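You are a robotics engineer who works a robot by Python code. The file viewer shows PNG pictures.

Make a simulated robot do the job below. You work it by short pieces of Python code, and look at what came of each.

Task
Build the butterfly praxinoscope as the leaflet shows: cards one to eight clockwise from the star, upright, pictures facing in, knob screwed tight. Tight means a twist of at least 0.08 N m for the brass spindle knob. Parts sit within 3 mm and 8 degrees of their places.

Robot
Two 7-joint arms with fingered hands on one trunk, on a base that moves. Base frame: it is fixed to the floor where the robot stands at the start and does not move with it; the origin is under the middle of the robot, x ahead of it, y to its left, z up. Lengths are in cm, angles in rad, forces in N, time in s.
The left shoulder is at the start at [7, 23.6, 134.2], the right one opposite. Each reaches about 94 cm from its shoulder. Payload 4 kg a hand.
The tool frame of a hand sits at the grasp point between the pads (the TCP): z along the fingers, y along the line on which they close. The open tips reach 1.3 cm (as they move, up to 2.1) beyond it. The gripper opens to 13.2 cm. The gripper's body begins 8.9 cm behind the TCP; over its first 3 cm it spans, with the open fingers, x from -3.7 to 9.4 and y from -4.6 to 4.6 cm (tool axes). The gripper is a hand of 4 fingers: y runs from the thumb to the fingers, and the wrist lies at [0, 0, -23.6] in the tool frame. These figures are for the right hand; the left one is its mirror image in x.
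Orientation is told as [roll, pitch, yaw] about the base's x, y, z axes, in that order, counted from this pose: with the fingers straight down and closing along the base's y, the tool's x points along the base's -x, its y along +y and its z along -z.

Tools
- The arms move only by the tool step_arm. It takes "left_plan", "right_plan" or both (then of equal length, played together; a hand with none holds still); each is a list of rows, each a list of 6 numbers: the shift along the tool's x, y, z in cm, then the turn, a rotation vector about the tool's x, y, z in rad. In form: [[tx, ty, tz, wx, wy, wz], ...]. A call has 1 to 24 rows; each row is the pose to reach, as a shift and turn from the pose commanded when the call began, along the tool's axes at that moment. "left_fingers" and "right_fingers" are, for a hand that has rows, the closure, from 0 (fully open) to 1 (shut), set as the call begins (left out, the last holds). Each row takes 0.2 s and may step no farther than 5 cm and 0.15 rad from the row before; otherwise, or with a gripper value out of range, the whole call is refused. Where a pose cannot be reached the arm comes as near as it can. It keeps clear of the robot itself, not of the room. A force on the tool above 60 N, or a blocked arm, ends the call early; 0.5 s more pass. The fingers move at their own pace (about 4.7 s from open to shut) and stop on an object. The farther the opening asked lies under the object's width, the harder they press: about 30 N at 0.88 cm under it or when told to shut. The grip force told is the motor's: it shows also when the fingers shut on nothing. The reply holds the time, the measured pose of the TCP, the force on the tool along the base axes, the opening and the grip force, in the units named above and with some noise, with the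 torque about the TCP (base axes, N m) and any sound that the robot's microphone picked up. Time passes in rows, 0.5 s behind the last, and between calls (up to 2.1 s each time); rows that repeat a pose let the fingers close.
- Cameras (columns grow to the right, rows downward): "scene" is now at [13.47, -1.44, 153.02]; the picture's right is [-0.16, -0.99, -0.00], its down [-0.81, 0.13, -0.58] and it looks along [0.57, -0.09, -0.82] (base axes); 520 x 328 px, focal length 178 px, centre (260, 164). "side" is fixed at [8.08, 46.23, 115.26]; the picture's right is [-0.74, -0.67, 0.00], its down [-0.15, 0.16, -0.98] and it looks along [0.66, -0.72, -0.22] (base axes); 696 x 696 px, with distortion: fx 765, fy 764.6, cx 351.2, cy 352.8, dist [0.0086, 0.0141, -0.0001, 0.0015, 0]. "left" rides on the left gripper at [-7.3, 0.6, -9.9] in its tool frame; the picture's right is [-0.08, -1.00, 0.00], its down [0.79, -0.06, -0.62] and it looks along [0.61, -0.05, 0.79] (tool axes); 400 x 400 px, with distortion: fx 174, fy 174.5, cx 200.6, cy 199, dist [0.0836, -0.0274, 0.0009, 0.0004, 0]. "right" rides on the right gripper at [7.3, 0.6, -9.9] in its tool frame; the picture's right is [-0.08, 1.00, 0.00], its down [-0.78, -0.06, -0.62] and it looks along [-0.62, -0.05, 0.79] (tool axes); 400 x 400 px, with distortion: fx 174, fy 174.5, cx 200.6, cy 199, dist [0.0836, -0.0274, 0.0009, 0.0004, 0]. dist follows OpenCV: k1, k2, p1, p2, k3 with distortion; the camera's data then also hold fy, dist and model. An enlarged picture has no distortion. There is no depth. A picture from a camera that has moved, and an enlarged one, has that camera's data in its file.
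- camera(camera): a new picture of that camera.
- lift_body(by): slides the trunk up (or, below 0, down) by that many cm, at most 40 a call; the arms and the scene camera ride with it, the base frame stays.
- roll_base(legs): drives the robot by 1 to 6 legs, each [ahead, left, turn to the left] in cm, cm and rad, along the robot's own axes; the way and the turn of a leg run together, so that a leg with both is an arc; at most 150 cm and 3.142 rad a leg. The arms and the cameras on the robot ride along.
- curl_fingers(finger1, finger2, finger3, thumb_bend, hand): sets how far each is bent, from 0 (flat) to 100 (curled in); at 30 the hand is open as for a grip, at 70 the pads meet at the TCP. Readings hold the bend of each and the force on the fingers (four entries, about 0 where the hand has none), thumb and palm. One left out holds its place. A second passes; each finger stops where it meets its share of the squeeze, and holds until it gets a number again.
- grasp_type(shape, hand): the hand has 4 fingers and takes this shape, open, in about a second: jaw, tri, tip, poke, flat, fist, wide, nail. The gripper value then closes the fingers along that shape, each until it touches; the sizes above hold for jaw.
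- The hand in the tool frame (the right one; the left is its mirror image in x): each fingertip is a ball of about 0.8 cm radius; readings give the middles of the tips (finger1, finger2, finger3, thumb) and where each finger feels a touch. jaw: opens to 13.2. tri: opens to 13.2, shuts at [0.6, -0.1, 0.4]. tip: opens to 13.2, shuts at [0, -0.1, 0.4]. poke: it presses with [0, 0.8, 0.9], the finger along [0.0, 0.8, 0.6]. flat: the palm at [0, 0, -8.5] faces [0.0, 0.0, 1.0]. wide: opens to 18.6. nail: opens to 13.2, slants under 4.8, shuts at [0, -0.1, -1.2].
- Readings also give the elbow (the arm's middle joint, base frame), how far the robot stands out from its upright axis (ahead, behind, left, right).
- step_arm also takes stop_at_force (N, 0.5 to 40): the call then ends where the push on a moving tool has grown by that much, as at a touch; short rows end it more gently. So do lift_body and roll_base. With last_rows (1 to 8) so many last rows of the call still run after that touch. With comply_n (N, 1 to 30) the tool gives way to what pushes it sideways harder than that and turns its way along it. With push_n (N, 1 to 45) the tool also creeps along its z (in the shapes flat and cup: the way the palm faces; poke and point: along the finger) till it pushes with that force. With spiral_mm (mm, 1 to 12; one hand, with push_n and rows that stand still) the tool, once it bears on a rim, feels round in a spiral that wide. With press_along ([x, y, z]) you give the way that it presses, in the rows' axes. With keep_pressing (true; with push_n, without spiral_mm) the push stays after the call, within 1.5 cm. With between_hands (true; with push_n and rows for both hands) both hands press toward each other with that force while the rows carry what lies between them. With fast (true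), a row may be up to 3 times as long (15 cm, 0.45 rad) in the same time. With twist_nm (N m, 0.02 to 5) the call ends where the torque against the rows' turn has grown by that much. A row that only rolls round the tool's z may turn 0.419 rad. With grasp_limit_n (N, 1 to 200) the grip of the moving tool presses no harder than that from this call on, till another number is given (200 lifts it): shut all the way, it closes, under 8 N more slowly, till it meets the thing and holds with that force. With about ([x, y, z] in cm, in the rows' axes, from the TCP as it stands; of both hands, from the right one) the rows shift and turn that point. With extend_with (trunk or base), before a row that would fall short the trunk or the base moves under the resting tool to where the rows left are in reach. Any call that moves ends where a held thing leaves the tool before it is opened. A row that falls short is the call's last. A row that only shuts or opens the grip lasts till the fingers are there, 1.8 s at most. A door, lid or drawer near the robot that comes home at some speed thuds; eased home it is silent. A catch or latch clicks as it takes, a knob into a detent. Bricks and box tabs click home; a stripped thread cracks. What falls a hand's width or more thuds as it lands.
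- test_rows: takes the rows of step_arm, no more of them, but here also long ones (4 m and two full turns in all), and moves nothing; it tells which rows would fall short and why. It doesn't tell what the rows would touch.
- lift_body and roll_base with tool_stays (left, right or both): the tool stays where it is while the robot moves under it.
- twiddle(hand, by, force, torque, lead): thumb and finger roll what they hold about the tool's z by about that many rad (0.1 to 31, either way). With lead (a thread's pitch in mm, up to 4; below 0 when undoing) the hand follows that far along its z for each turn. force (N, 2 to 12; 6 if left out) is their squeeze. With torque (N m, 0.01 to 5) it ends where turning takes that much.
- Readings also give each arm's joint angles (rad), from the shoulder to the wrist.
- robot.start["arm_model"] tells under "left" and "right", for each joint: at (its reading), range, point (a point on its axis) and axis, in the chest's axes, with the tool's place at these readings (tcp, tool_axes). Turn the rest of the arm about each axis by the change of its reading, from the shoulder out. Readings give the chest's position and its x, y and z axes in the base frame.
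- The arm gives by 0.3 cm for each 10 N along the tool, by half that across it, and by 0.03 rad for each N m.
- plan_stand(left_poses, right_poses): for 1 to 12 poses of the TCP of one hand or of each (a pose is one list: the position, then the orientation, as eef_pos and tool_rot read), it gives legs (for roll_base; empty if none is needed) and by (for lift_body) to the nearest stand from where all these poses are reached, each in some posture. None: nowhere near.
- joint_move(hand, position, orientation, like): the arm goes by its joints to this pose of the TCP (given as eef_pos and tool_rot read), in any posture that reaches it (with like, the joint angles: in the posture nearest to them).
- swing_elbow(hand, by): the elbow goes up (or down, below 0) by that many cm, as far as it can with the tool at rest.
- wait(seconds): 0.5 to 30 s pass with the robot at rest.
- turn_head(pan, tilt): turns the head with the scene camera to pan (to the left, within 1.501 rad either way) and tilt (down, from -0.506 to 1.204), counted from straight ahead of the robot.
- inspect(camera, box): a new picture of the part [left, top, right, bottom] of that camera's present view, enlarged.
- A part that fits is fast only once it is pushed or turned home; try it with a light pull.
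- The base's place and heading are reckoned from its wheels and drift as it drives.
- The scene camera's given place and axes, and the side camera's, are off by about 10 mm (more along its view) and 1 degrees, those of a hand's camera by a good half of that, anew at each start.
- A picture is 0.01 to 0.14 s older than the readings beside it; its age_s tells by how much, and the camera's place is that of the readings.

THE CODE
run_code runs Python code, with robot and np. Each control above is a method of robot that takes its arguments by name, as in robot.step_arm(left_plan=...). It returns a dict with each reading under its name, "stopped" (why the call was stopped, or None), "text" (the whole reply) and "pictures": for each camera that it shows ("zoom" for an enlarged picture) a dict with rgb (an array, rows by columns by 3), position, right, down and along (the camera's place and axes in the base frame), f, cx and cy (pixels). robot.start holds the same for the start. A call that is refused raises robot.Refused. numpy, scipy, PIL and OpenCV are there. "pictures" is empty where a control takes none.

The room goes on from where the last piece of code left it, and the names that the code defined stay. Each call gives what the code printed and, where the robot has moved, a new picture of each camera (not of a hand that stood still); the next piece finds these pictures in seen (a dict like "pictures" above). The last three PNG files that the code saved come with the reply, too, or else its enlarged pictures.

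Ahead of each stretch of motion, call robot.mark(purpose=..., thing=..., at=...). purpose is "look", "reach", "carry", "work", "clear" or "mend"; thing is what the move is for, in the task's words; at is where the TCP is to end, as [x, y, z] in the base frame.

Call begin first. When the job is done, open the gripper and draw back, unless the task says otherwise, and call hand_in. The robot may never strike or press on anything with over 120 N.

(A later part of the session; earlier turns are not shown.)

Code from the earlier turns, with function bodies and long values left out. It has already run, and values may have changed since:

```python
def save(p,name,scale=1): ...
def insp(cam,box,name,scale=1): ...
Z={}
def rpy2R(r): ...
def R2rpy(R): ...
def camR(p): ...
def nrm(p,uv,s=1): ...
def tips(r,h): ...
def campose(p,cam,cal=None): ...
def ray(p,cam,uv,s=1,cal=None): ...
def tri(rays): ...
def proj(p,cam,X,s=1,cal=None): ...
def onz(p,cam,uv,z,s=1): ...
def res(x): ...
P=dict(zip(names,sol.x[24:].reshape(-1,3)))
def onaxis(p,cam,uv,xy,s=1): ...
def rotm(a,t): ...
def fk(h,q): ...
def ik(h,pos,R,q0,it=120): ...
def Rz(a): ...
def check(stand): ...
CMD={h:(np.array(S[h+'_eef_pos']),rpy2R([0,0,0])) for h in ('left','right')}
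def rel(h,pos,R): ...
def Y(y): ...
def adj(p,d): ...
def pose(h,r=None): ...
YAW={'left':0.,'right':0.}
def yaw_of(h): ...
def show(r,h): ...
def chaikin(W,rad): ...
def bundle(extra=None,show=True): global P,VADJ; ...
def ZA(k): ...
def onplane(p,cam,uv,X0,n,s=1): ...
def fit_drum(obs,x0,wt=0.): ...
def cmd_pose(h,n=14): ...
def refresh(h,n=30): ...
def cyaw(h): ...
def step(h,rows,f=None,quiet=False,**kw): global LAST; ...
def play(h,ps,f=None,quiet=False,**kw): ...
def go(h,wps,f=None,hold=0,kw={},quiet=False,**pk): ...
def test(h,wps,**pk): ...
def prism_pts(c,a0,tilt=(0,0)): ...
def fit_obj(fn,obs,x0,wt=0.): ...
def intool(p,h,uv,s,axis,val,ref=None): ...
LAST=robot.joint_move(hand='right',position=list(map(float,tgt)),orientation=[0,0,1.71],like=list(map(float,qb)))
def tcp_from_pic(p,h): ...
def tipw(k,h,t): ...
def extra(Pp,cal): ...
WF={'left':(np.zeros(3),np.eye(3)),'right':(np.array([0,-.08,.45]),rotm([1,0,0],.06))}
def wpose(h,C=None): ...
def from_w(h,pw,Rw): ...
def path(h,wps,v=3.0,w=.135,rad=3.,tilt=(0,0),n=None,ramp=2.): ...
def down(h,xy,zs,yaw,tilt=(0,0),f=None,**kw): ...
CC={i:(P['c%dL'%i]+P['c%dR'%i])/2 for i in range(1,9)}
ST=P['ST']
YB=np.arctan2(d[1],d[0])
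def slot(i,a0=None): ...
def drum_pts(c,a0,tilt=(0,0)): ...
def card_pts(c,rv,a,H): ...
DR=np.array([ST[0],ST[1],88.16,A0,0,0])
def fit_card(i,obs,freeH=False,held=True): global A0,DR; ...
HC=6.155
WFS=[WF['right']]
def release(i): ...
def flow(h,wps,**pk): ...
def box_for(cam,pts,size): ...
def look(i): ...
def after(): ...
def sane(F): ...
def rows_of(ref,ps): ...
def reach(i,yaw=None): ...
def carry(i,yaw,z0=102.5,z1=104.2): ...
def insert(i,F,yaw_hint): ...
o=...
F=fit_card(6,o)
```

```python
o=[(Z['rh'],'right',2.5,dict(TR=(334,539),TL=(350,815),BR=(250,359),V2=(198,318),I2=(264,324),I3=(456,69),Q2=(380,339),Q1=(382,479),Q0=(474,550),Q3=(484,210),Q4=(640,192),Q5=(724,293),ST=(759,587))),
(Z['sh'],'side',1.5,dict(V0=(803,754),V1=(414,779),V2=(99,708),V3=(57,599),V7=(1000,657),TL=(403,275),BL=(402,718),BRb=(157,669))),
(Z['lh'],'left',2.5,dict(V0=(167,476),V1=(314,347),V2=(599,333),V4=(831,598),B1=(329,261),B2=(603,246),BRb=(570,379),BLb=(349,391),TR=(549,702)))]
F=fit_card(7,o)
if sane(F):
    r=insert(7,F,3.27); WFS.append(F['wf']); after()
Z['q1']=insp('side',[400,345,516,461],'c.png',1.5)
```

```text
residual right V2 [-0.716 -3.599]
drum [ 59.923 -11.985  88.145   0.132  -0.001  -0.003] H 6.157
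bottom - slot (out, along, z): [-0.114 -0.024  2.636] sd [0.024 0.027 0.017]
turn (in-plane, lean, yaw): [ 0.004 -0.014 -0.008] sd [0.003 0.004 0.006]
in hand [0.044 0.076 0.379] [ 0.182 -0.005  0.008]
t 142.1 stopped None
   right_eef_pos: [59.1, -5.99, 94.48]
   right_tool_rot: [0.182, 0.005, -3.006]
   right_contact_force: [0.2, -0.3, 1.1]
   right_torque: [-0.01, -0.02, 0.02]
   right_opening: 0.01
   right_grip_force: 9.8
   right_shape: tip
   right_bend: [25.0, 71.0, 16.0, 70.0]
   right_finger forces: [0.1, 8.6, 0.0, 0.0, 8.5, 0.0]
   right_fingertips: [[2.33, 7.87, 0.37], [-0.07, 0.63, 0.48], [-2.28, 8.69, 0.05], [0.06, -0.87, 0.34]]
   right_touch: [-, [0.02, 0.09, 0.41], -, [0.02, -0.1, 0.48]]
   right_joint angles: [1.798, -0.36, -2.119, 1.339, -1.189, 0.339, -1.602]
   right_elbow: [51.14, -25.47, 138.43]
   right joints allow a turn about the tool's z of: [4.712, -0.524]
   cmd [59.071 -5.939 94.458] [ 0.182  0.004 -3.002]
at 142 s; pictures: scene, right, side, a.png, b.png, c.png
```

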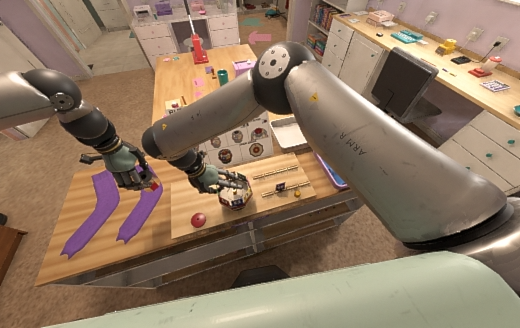

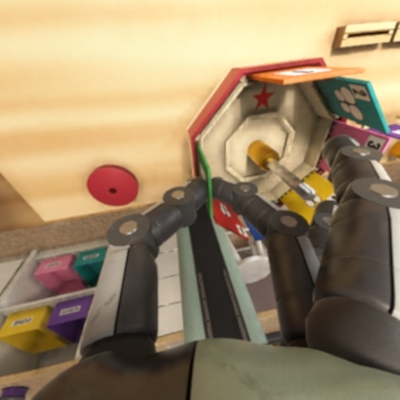

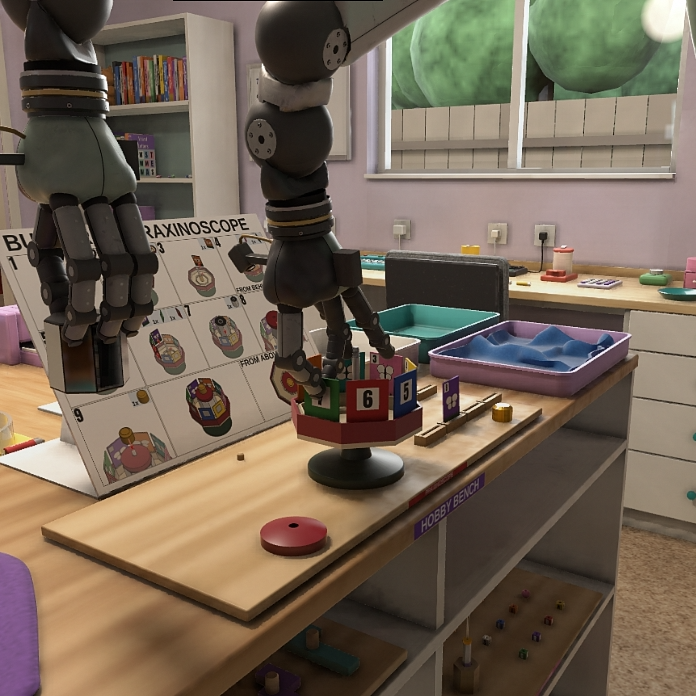

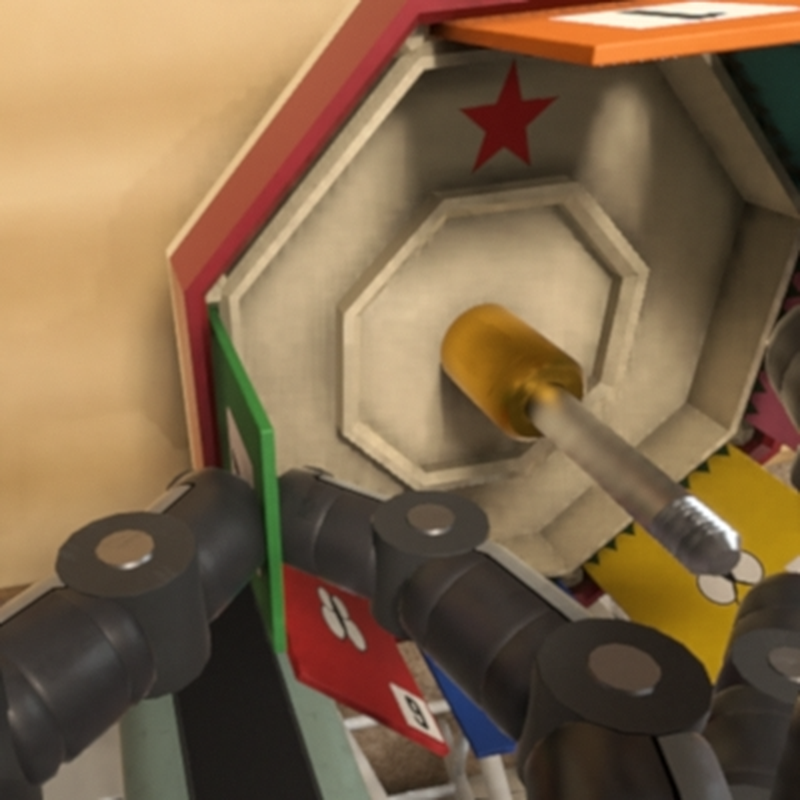

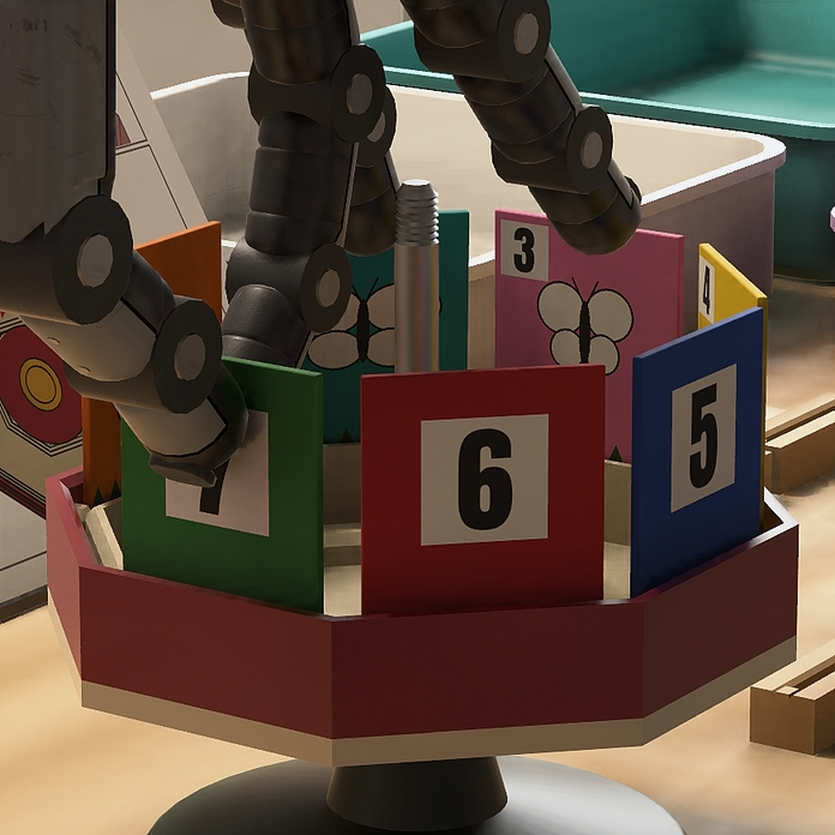

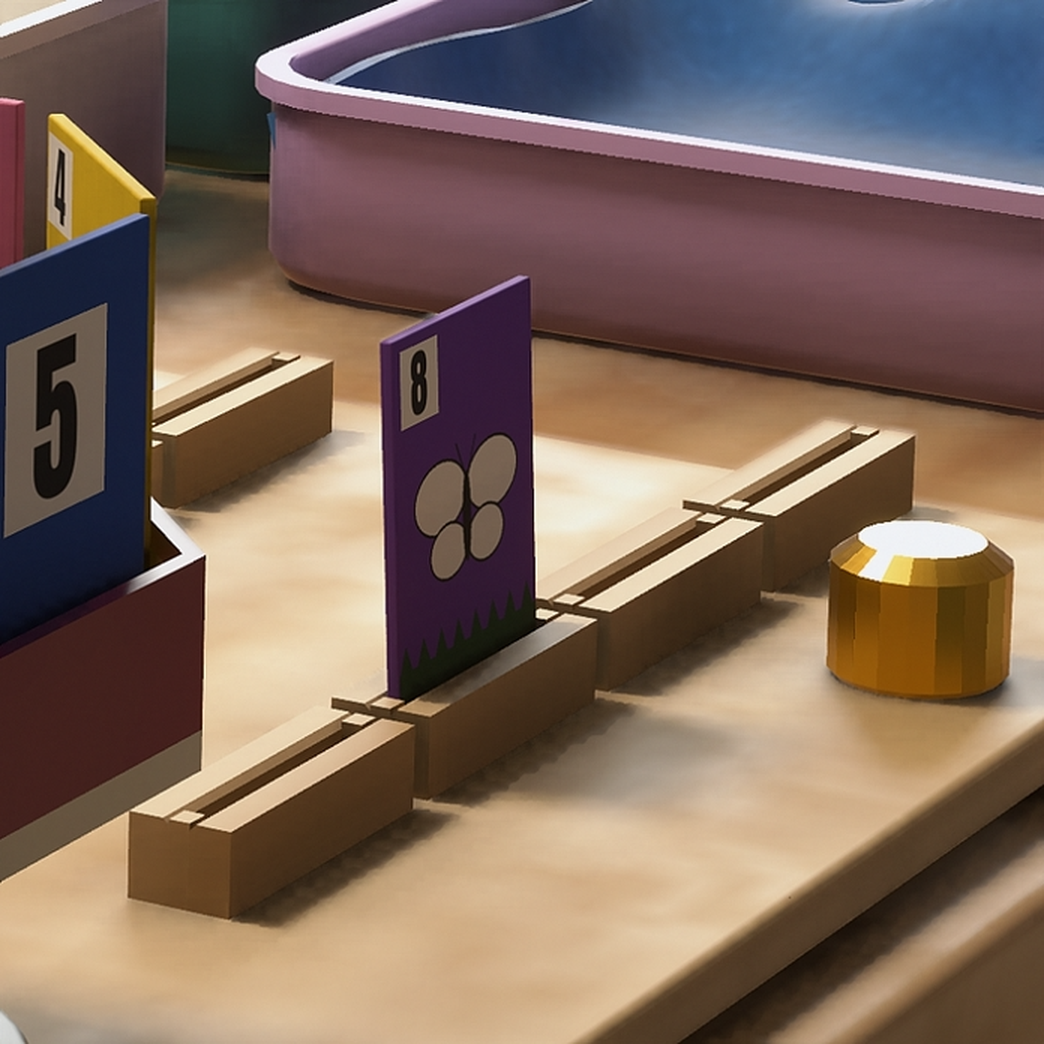

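```python
s,a=slot(8); ch=np.array(LAST['chest position'])
qn=np.array(LAST['right_joint angles']); bias=fk('right',qn)[0]+ch-CMD['right'][0]; print(bias)
for ex in (0,1,2,3):
    q0=qn.copy(); q0[6]+=.6; p_,R_=from_w('right',[s[0]+ex*.7,s[1]+ex*.7,94],Y(a+np.pi/2)); print(ex,ik('right',p_-ch+bias,R_,q0,200))
P['c8L']=P['c8L']+[.52,.05,0]; P['c8R']=P['c8R']+[.52,.05,0]
CC[8]=(P['c8L']+P['c8R'])/2-[.1,.015,0]
release(7); r=reach(8)
```

```text
[-0.219  0.157  0.258]
0 (array([ 1.739, -0.365, -2.197,  1.054, -1.203,  0.554, -1.085]), np.float64(4.8253797420694675e-14), np.float64(0.0362299477411725))
1 (array([ 1.73 , -0.401, -2.227,  0.98 , -1.205,  0.593, -1.114]), np.float64(0.1938036378302949), np.float64(0.0))
2 (array([ 1.715, -0.401, -2.26 ,  0.901, -1.212,  0.633, -1.147]), np.float64(2.6972783041349326), np.float64(0.0))
3 (array([ 1.711, -0.401, -2.317,  0.837, -1.191,  0.694, -1.156]), np.float64(5.390133781631514), np.float64(0.0))
t 148.1 stopped None
   right_eef_pos: [60.58, -30.63, 89.02]
   right_tool_rot: [0.168, 0.002, 1.709]
   right_contact_force: [0.0, -0.1, -0.4]
   right_torque: [-0.01, -0.01, -0.02]
   right_opening: 1.79
   right_grip_force: 0.1
   right_shape: tip
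   right_bend: [1.0, 65.0, 1.0, 65.0]
   right_finger forces: [0.0, 0.0, 0.0, 0.1, 0.0, 0.1]
   right_fingertips: [[2.24, 10.39, -1.15], [-0.05, 1.65, 0.59], [-2.37, 10.34, -1.34], [0.03, -1.74, 0.3]]
   right_joint angles: [1.66, 0.408, -2.122, 1.674, -1.122, 0.176, -0.466]
   right_elbow: [52.98, -51.61, 133.96]
   right joints allow a turn about the tool's z of: [3.491, -2.618]
   cmd [ 60.611 -30.687  88.949] [0.168 0.    1.708]
[[401.474 511.878]
 [386.878 318.202]]
{'c8L': (761, 393), 'c8R': (833, 359), 'c6L': (548, 311), 'c6R': (621, 282)}
at 148 s; pictures: scene, right, side, a.png, b.png
```

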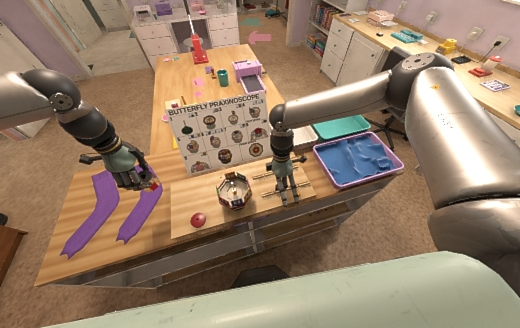

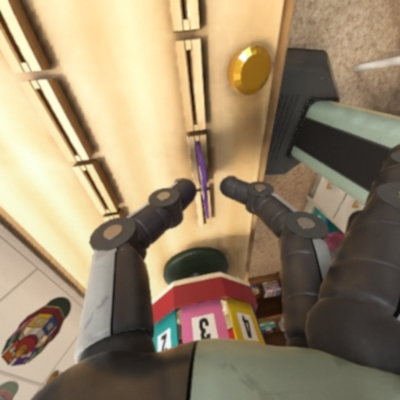

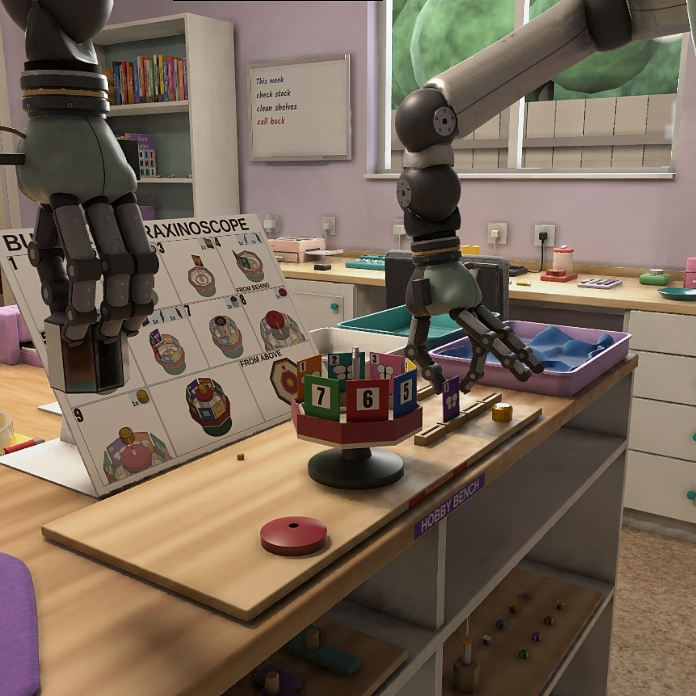

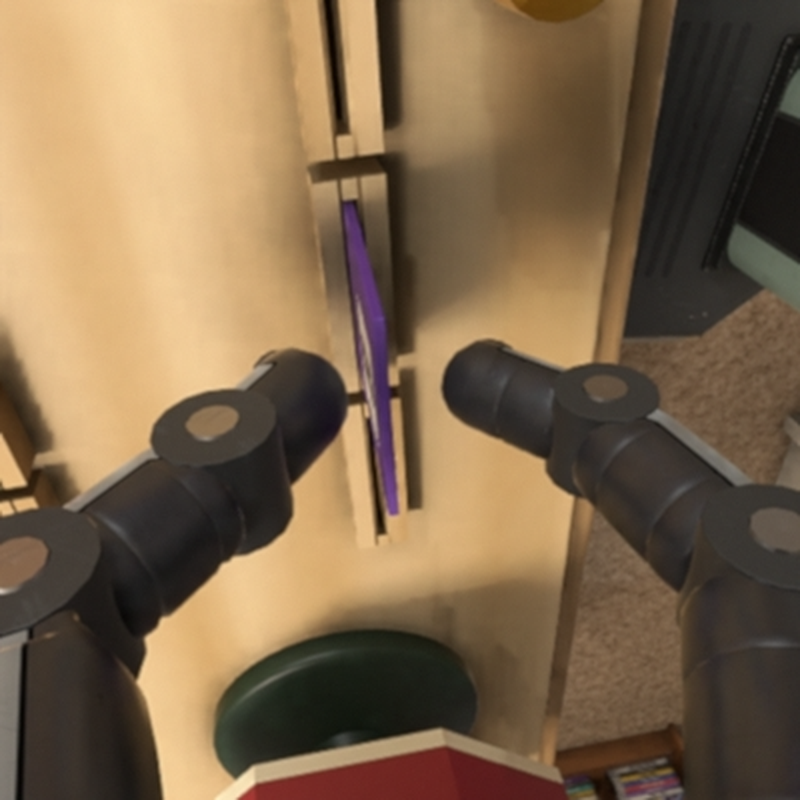

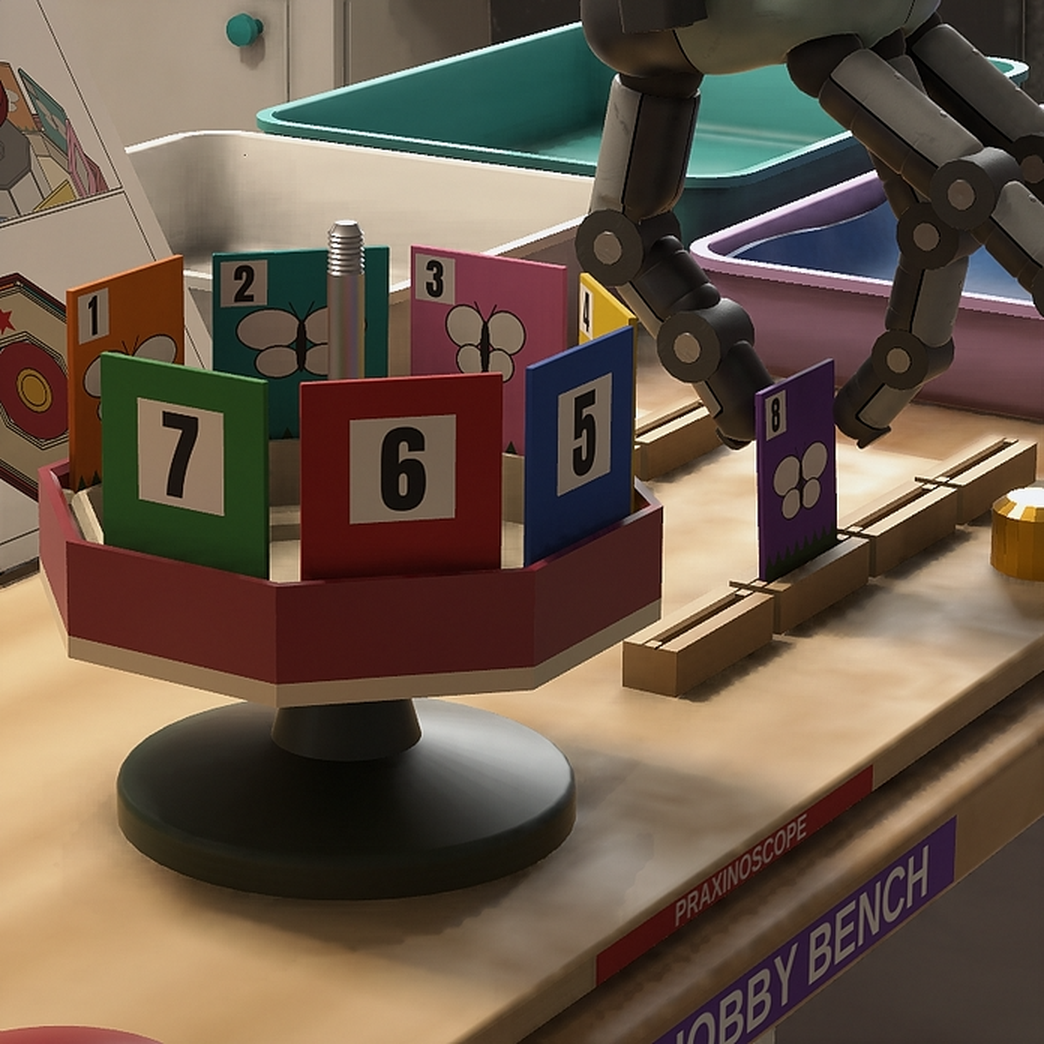

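```python
r=step('right',[np.zeros(6)],f=1.0,grasp_limit_n=10,quiet=True); print(r['right_finger forces'],r['right_fingertips'],r.get('right_touch'))
s,a=slot(8); y8=a+np.pi/2+2*np.pi; c=wpose('right')[0]
robot.mark(purpose='carry',thing='card eight',at=list(map(float,from_w('right',[s[0],s[1],94.05],Y(y8))[0])))
r=go('right',[[c[0],c[1],99,YB],[c[0]+1.2,c[1]+7,104,YB+.35]],v=2.8,rad=4,ramp=2.5,quiet=True)
LAST=robot.roll_base(legs=[[0,5,0]]); show(LAST,'right'); print(LAST['robot x, y, heading'],LAST['chest position'])
for h in ('left','right'):
    old=CMD[h]; c_=refresh(h); print(h,c_[0]-old[0],R2rpy(c_[1]),c_[2])
Z['rh']=insp('right',[110,30,350,270],'a.png',2.5)
Z['sh']=insp('side',[280,255,480,455],'b.png',1.5)
Z['q3']=insp('scene',[215,150,302,215],'c.png',2)
pw,Rw=wpose('right'); D=drum_pts(DR[:3],DR[3],DR[4:6]); Cd=card_pts(pw-[0,0,HC-.85],np.zeros(3),YAW['right']-np.pi/2,HC)[0]
for k,c,s_ in (('rh','right',2.5),('sh','side',1.5),('q3','scene',2)):
    print(k,{n:tuple(np.round(proj(Z[k],c,X,s_)).astype(int).tolist()) for n,X in {**{n:Cd[n] for n in('TL','TR','BL','BR')},**{n:D[n] for n in D if n[0]=='V'},'ST':ST,'PT':P['PT']}.items()})
```

```text
[0.0, 3.7, 0.0, 0.1, 3.8, 0.0] [[2.33, 10.1, -1.1], [0.02, 0.63, 0.48], [-2.22, 10.08, -1.12], [-0.02, -0.99, 0.3]] [None, [-0.05, 0.0, 0.48], None, [0.0, -0.21, 0.41]]
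t 153.4 stopped None
   right_eef_pos: [61.73, -18.43, 104.32]
   right_tool_rot: [0.172, 0.005, 2.059]
   right_contact_force: [0.3, 0.7, 0.1]
   right_torque: [-0.08, 0.0, 0.0]
   right_opening: 0.04
   right_grip_force: 9.5
   right_shape: tip
   right_bend: [18.0, 71.0, 26.0, 69.0]
   right_finger forces: [0.1, 8.0, 0.1, 0.1, 8.1, 0.0]
   right_fingertips: [[2.25, 8.36, 0.22], [-0.01, 0.66, 0.39], [-2.29, 7.91, 0.49], [-0.03, -0.93, 0.37]]
   right_touch: [-, [-0.06, -0.07, 0.35], -, [0.01, -0.16, 0.38]]
   right_joint angles: [1.972, 0.222, -2.046, 1.688, -1.26, 0.476, -0.656]
   right_elbow: [52.8, -40.31, 144.87]
[13.13, -11.69, -0.0] [13.62, -11.25, 132.83]
left [ 0.063  5.12  -0.013] [0.001 0.    1.549] 0.15575366446786632
right [0.011 5.01  0.066] [0.171 0.003 2.058] 0.10907775571415357
rh {'TL': (422, 771), 'TR': (407, 560), 'BL': (370, 599), 'BR': (351, 425), 'V0': (453, 691), 'V1': (340, 753), 'V2': (209, 740), 'V3': (115, 648), 'V4': (127, 507), 'V5': (268, 413), 'V6': (434, 450), 'V7': (499, 574), 'ST': (328, 710), 'PT': (-18, 576)}
sh {'TL': (519, 47), 'TR': (559, 25), 'BL': (517, 344), 'BR': (557, 309), 'V0': (603, 864), 'V1': (318, 881), 'V2': (89, 830), 'V3': (59, 750), 'V4': (216, 690), 'V5': (461, 678), 'V6': (675, 717), 'V7': (744, 793), 'ST': (396, 482), 'PT': (-204, 1034)}
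q3 {'TL': (522, 141), 'TR': (621, 79), 'BL': (525, 242), 'BR': (617, 183), 'V0': (382, 563), 'V1': (258, 499), 'V2': (230, 376), 'V3': (305, 271), 'V4': (433, 237), 'V5': (550, 290), 'V6': (591, 406), 'V7': (524, 522), 'ST': (398, 312), 'PT': (255, 254)}
at 153 s; pictures: scene, right, left, side, a.png, b.png, c.png
```

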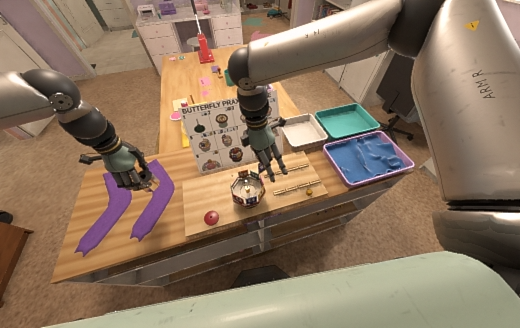

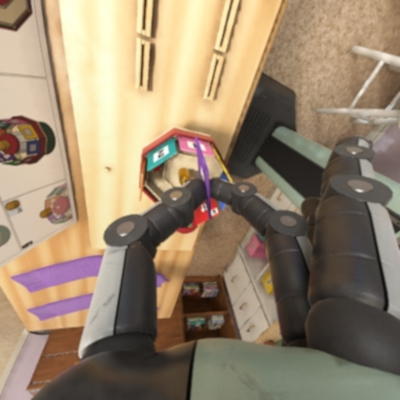

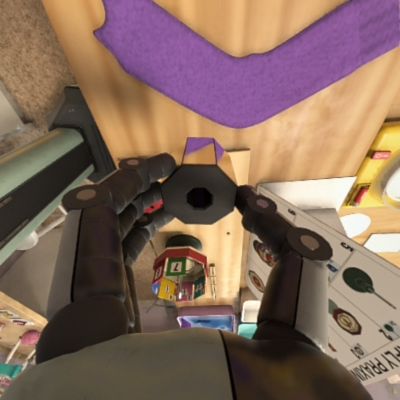

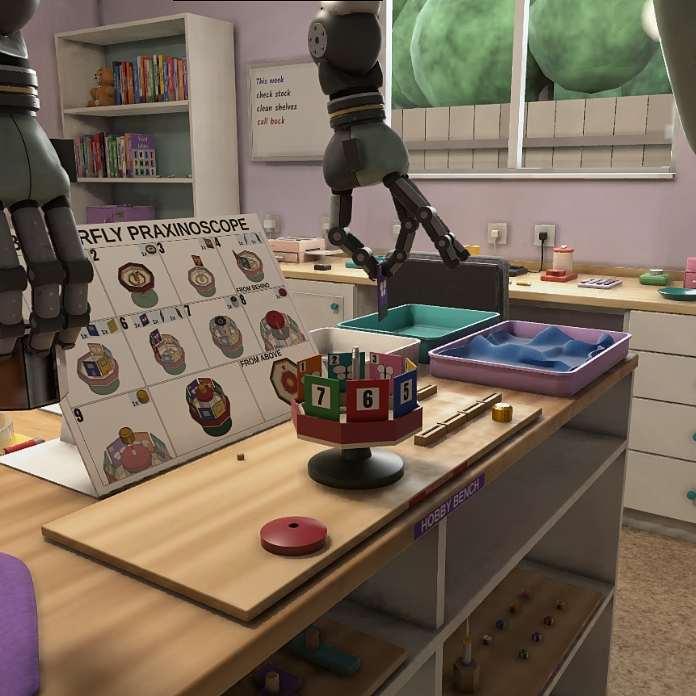

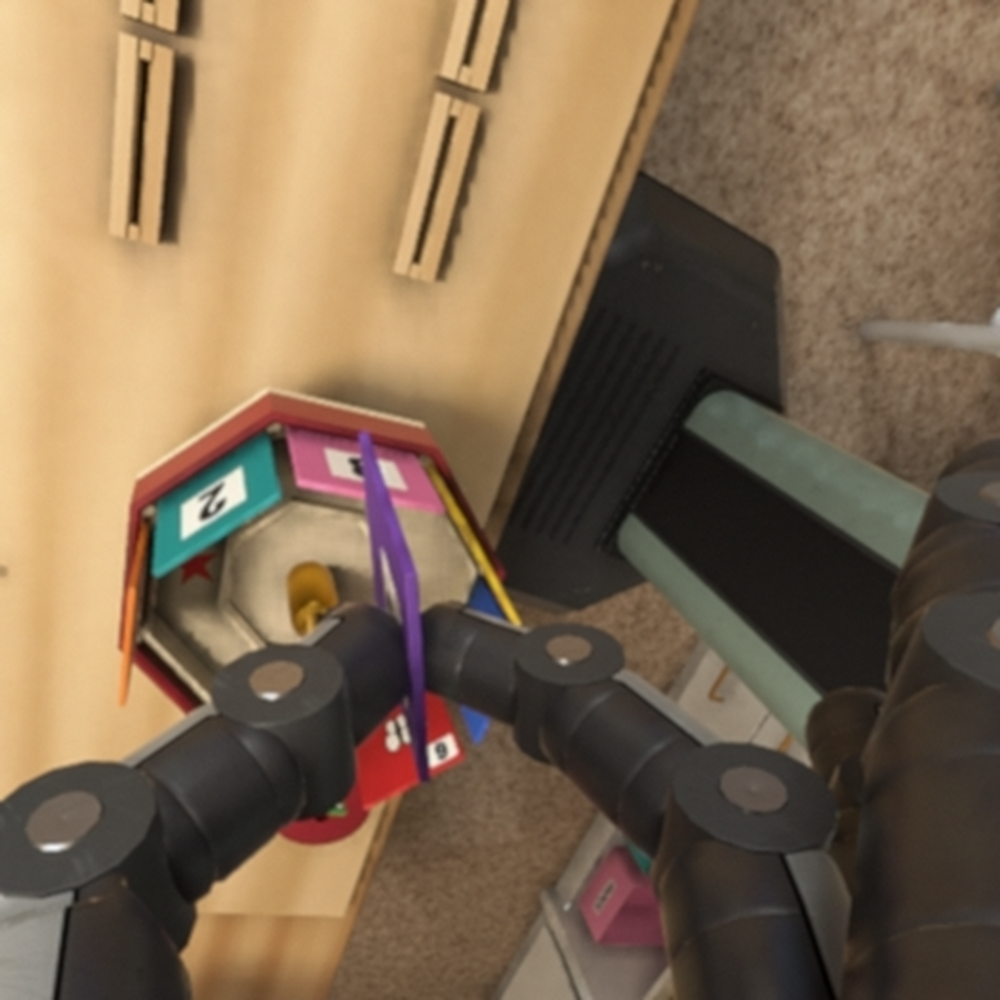

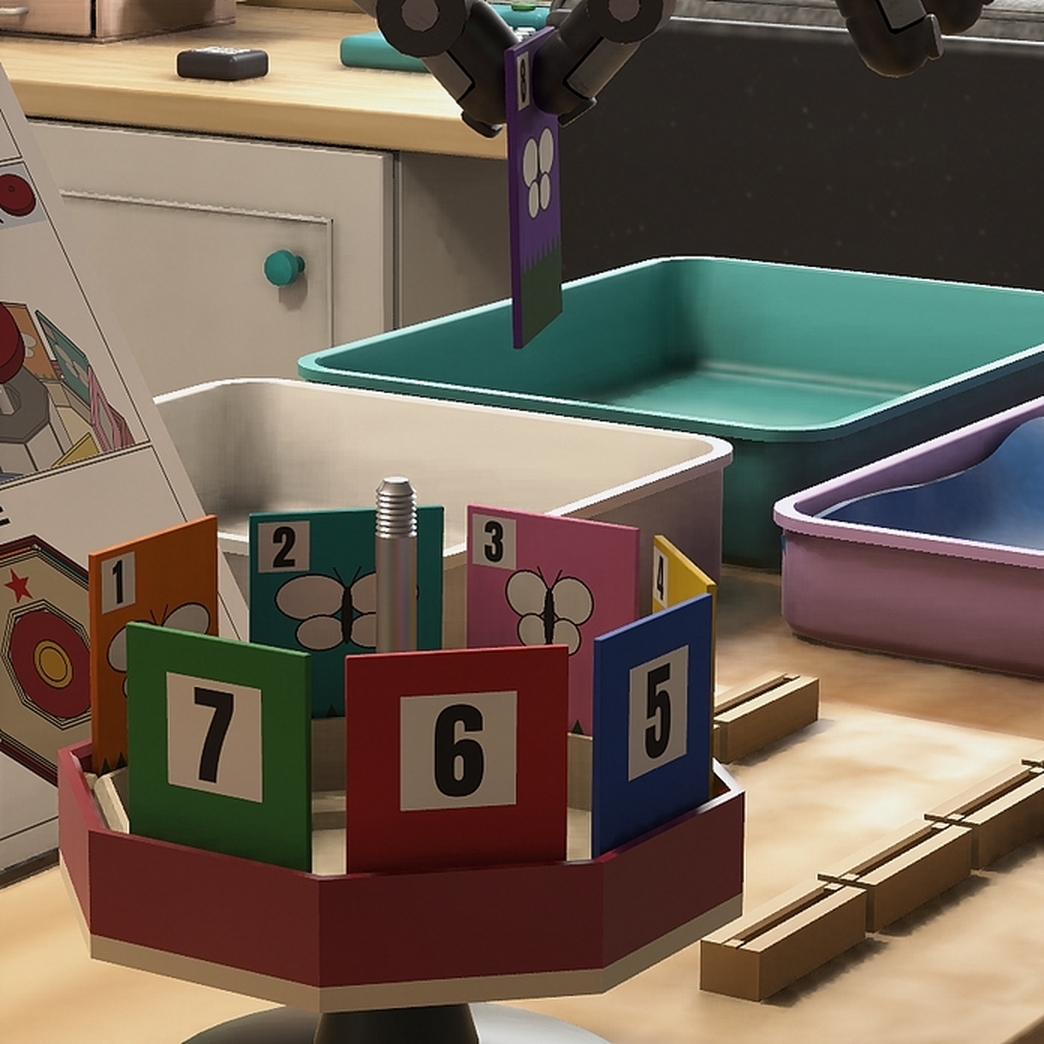

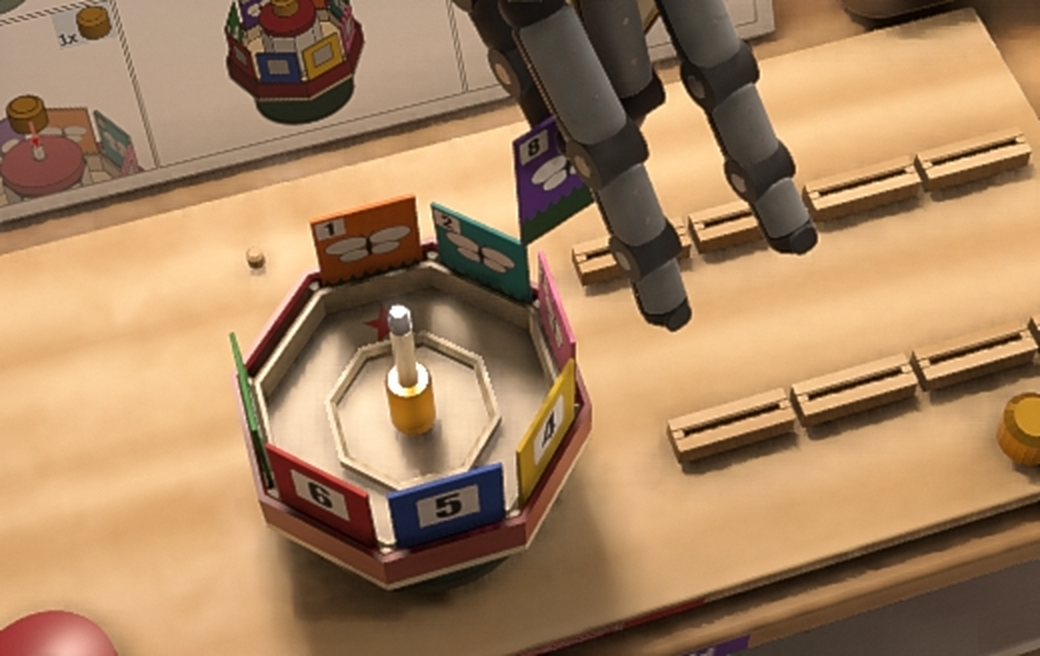

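```python
WF['right']=(np.array([0,-.17,.34]),rotm([1,0,0],.14))
r=go('right',[[s[0],s[1],103.8,y8],[s[0],s[1],96.7,y8]],v=2.4,rad=3,ramp=2.5)
look(8)
Z['q3']=insp('scene',[205,150,292,215],'c.png',2)
pw,Rw=wpose('right'); D=drum_pts(DR[:3],DR[3],DR[4:6]); Cd=card_pts(pw-[0,0,HC-.85],np.zeros(3),YAW['right']-np.pi/2,HC)[0]
print({n:tuple(np.round(proj(Z['q3'],'scene',X,2)).astype(int).tolist()) for n,X in {**{n:Cd[n] for n in('TL','TR','BL','BR')},**{n:D[n] for n in D if n[0]=='V'},'ST':ST,'PT':P['PT']}.items()})
```

```text
t 155.9 stopped None
   right_eef_pos: [63.34, -7.35, 96.98]
   right_tool_rot: [0.143, 0.0, 2.484]
   right_contact_force: [0.7, -0.7, 0.5]
   right_torque: [0.0, -0.02, 0.01]
   right_opening: 0.04
   right_grip_force: 9.7
   right_shape: tip
   right_bend: [18.0, 71.0, 26.0, 69.0]
   right_finger forces: [0.1, 8.1, 0.0, 0.1, 8.0, 0.0]
   right_fingertips: [[2.25, 8.36, 0.22], [-0.01, 0.66, 0.39], [-2.29, 7.91, 0.49], [-0.03, -0.93, 0.37]]
   right_touch: [-, [-0.06, -0.02, 0.42], -, [0.01, -0.24, 0.43]]
   right_joint angles: [1.838, -0.147, -2.131, 1.368, -1.154, 0.45, -0.993]
   right_elbow: [53.45, -27.63, 140.27]
   right joints allow a turn about the tool's z of: [4.014, -2.269]
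   cmd [63.476 -7.378 97.06 ] [0.14  0.    2.488]
rh {'TL': (341, 819), 'TR': (321, 539), 'BL': (280, 585), 'BR': (256, 353), 'V0': (686, 690), 'V1': (444, 728), 'V2': (249, 603), 'V3': (212, 308), 'V4': (457, -22), 'V5': (842, -66), 'V6': (1005, 205), 'V7': (905, 506)}
sh {'TL': (127, 229), 'TR': (93, 167), 'BL': (134, 654), 'BR': (100, 572), 'V0': (804, 755), 'V1': (414, 778), 'V2': (100, 708), 'V3': (58, 598), 'V4': (274, 517), 'V5': (609, 500), 'V6': (903, 554), 'V7': (998, 657)}
lh {'TL': (589, 855), 'TR': (768, 923), 'BL': (607, 545), 'BR': (764, 618), 'V0': (202, 618), 'V1': (338, 508), 'V2': (601, 496), 'V3': (803, 592), 'V4': (818, 722), 'V5': (671, 809), 'V6': (451, 817), 'V7': (261, 744)}
{'TL': (320, 280), 'TR': (383, 195), 'BL': (345, 363), 'BR': (403, 281), 'V0': (477, 564), 'V1': (353, 500), 'V2': (325, 377), 'V3': (400, 271), 'V4': (529, 238), 'V5': (646, 290), 'V6': (687, 406), 'V7': (620, 523), 'ST': (493, 313), 'PT': (351, 255)}
at 156 s; pictures: scene, right, side, a.png, b.png, c.png
```

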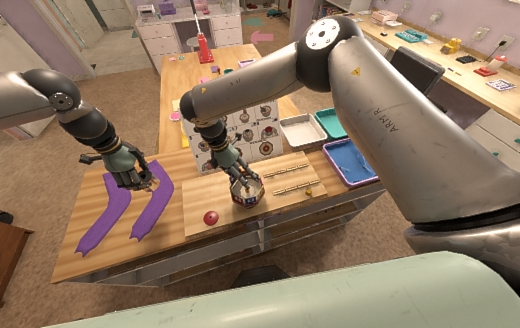

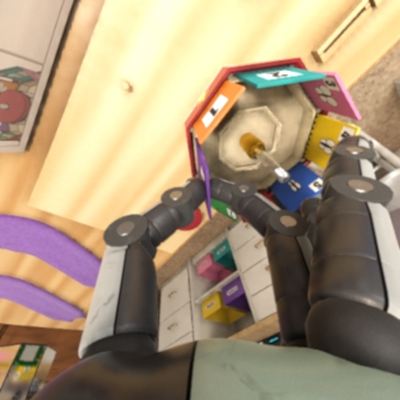

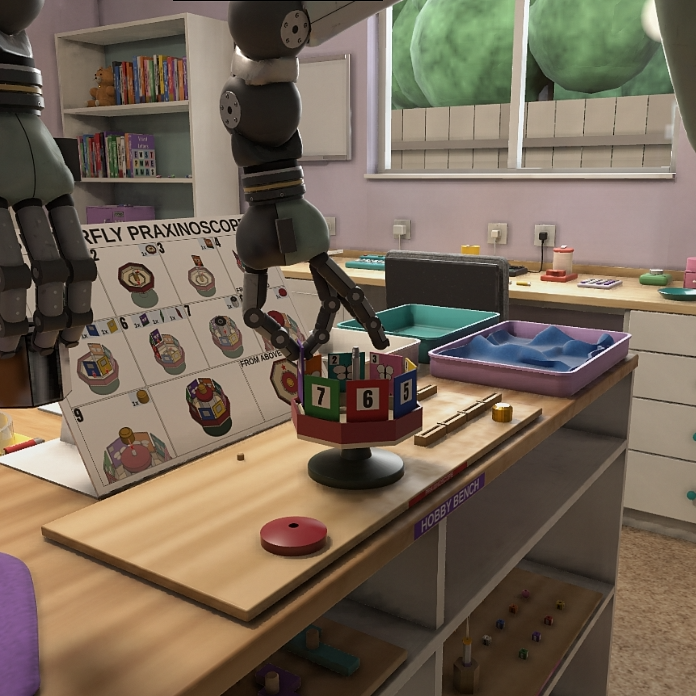

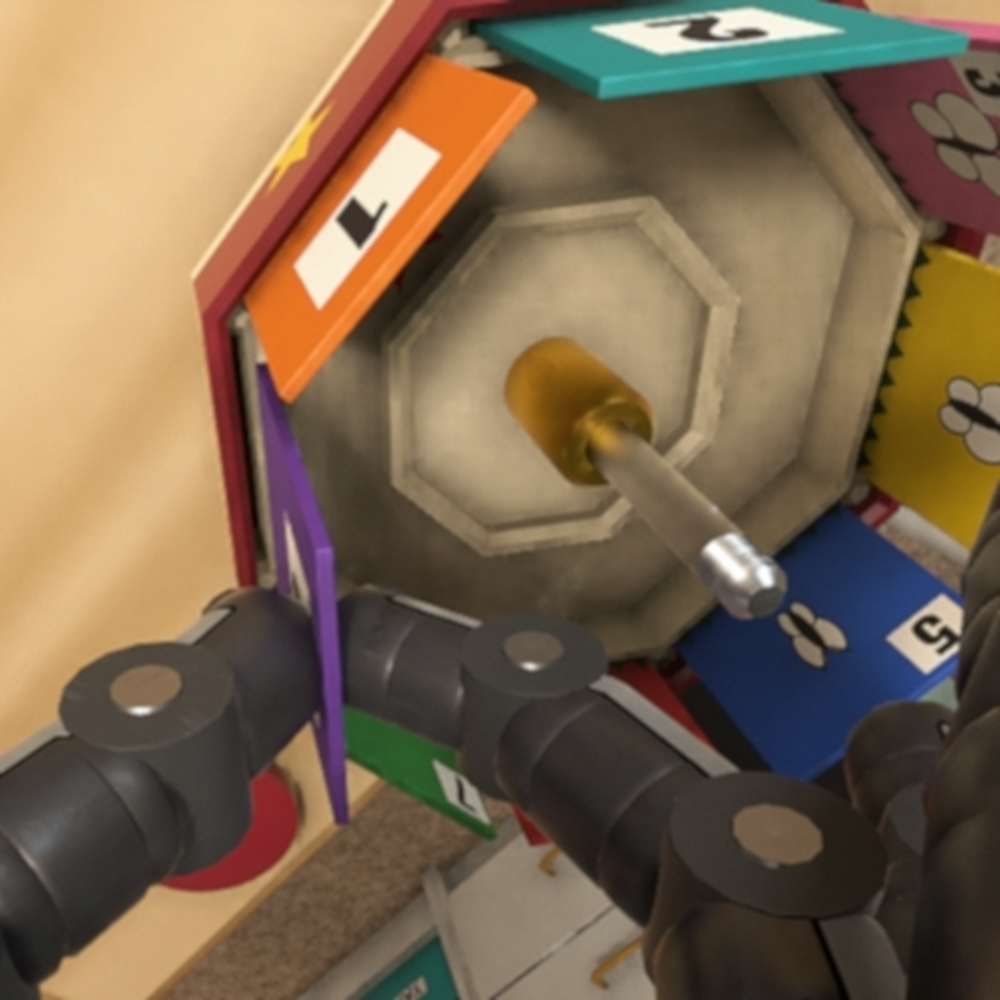

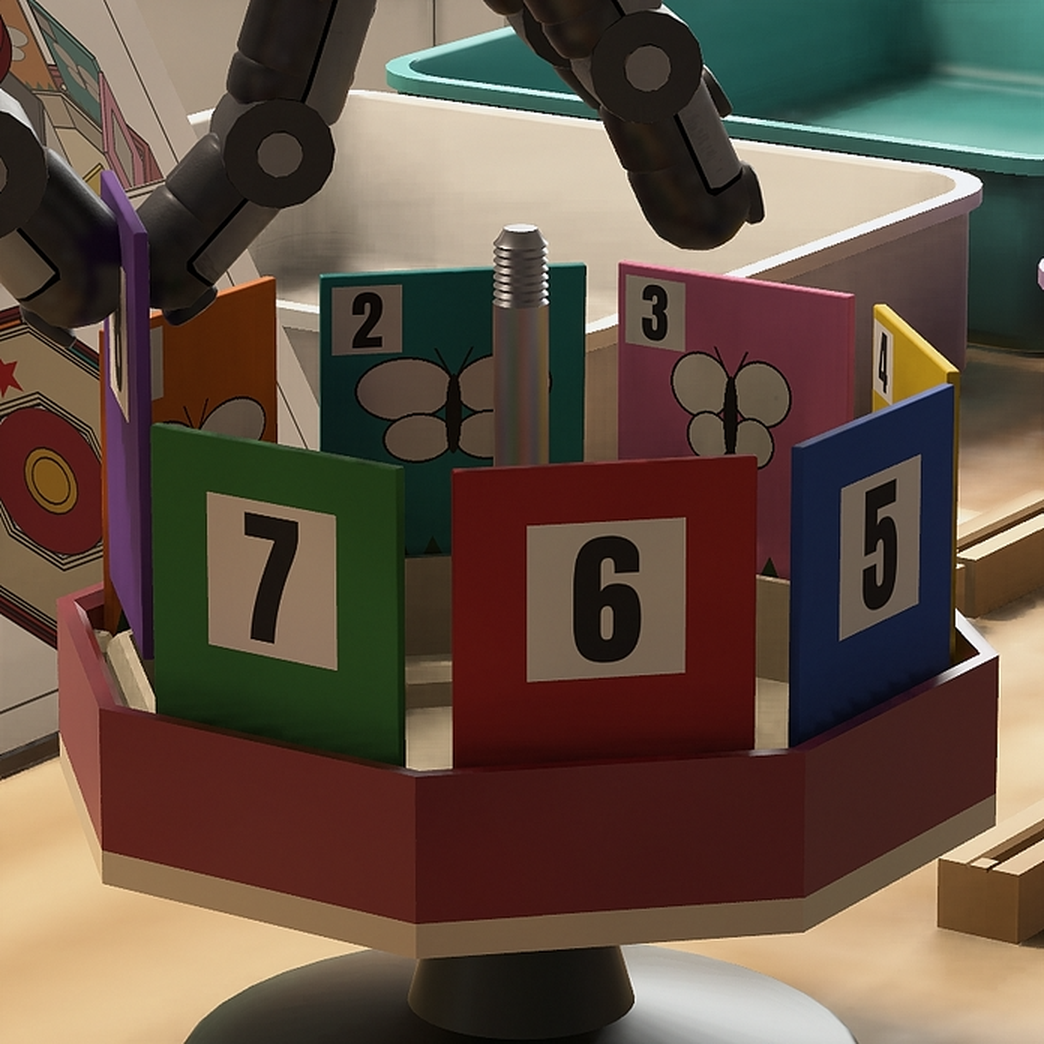

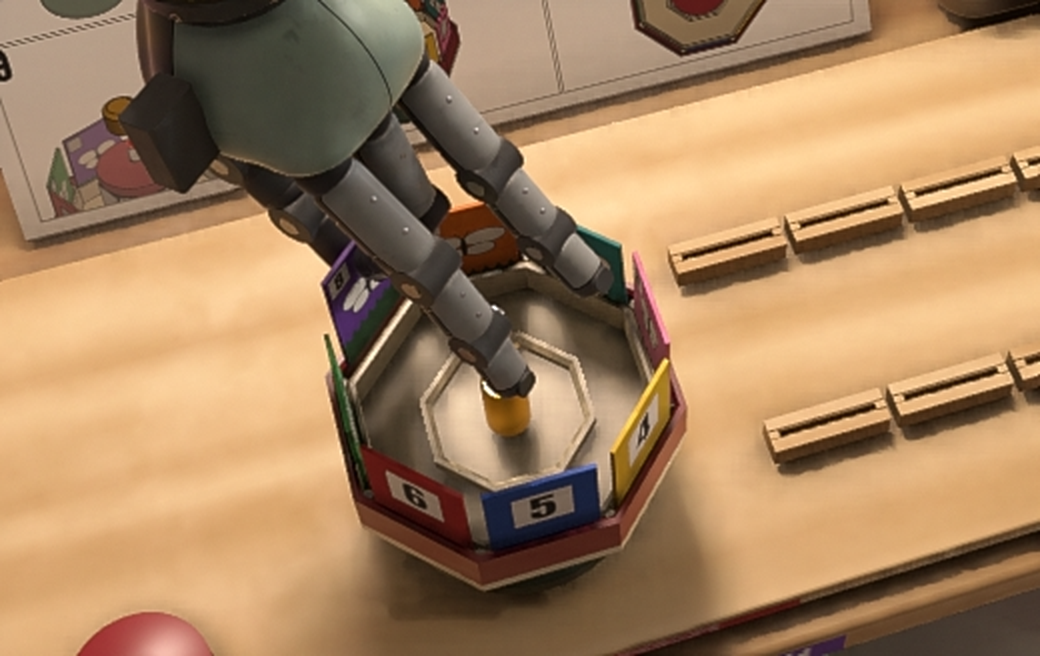

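```python
o=[(Z['rh'],'right',2.5,dict(TR=(323,549),TL=(341,823),BR=(263,364),V3=(203,316),Q3=(390,342),Q2=(392,483),Q1=(485,555),Q4=(496,213),Q5=(653,196),Q6=(740,297),I6=(905,237),ST=(766,599))),
(Z['sh'],'side',1.5,dict(V0=(803,754),V1=(414,779),V2=(99,708),V3=(57,599),V7=(1000,657),TL=(140,232),TR=(106,170),BLb=(143,658),BRb=(107,576))),
(Z['q3'],'scene',2,dict(TL=(322,285),BLf=(349,368),V0=(480,566),V1=(355,502),V7=(622,524),V6=(688,408)))]
F=fit_card(8,o)
if sane(F):
    r=insert(8,F,2.49); WFS.append(F['wf']); after()
```

```text
drum [ 59.955 -12.005  88.125   0.134   0.     -0.002] H 6.153
bottom - slot (out, along, z): [-0.24   0.08   2.624] sd [0.026 0.026 0.016]
turn (in-plane, lean, yaw): [ 0.004  0.009 -0.005] sd [0.004 0.003 0.004]
in hand [-0.058 -0.006  0.412] [ 0.131 -0.004  0.003]
t 158.2 stopped None
   right_eef_pos: [63.6, -7.44, 94.37]
   right_tool_rot: [0.132, 0.004, 2.493]
   right_contact_force: [-0.6, 0.0, -0.3]
   right_torque: [0.0, -0.02, 0.02]
   right_opening: 0.05
   right_grip_force: 10.1
   right_shape: tip
   right_bend: [18.0, 71.0, 27.0, 69.0]
   right_finger forces: [0.0, 8.3, 0.0, 0.0, 8.3, 0.0]
   right_fingertips: [[2.25, 8.36, 0.22], [0.0, 0.58, 0.45], [-2.3, 7.75, 0.41], [0.08, -0.88, 0.15]]
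   right_touch: [-, [0.02, 0.03, 0.38], -, [-0.03, -0.24, 0.27]]
   right_joint angles: [1.791, -0.155, -2.157, 1.344, -1.122, 0.41, -1.002]
   right_elbow: [53.59, -27.07, 138.58]
   right joints allow a turn about the tool's z of: [4.189, -2.269]
   cmd [63.638 -7.261 94.489] [0.131 0.004 2.493]
at 158 s; pictures: scene, right, side, a.png, b.png
```

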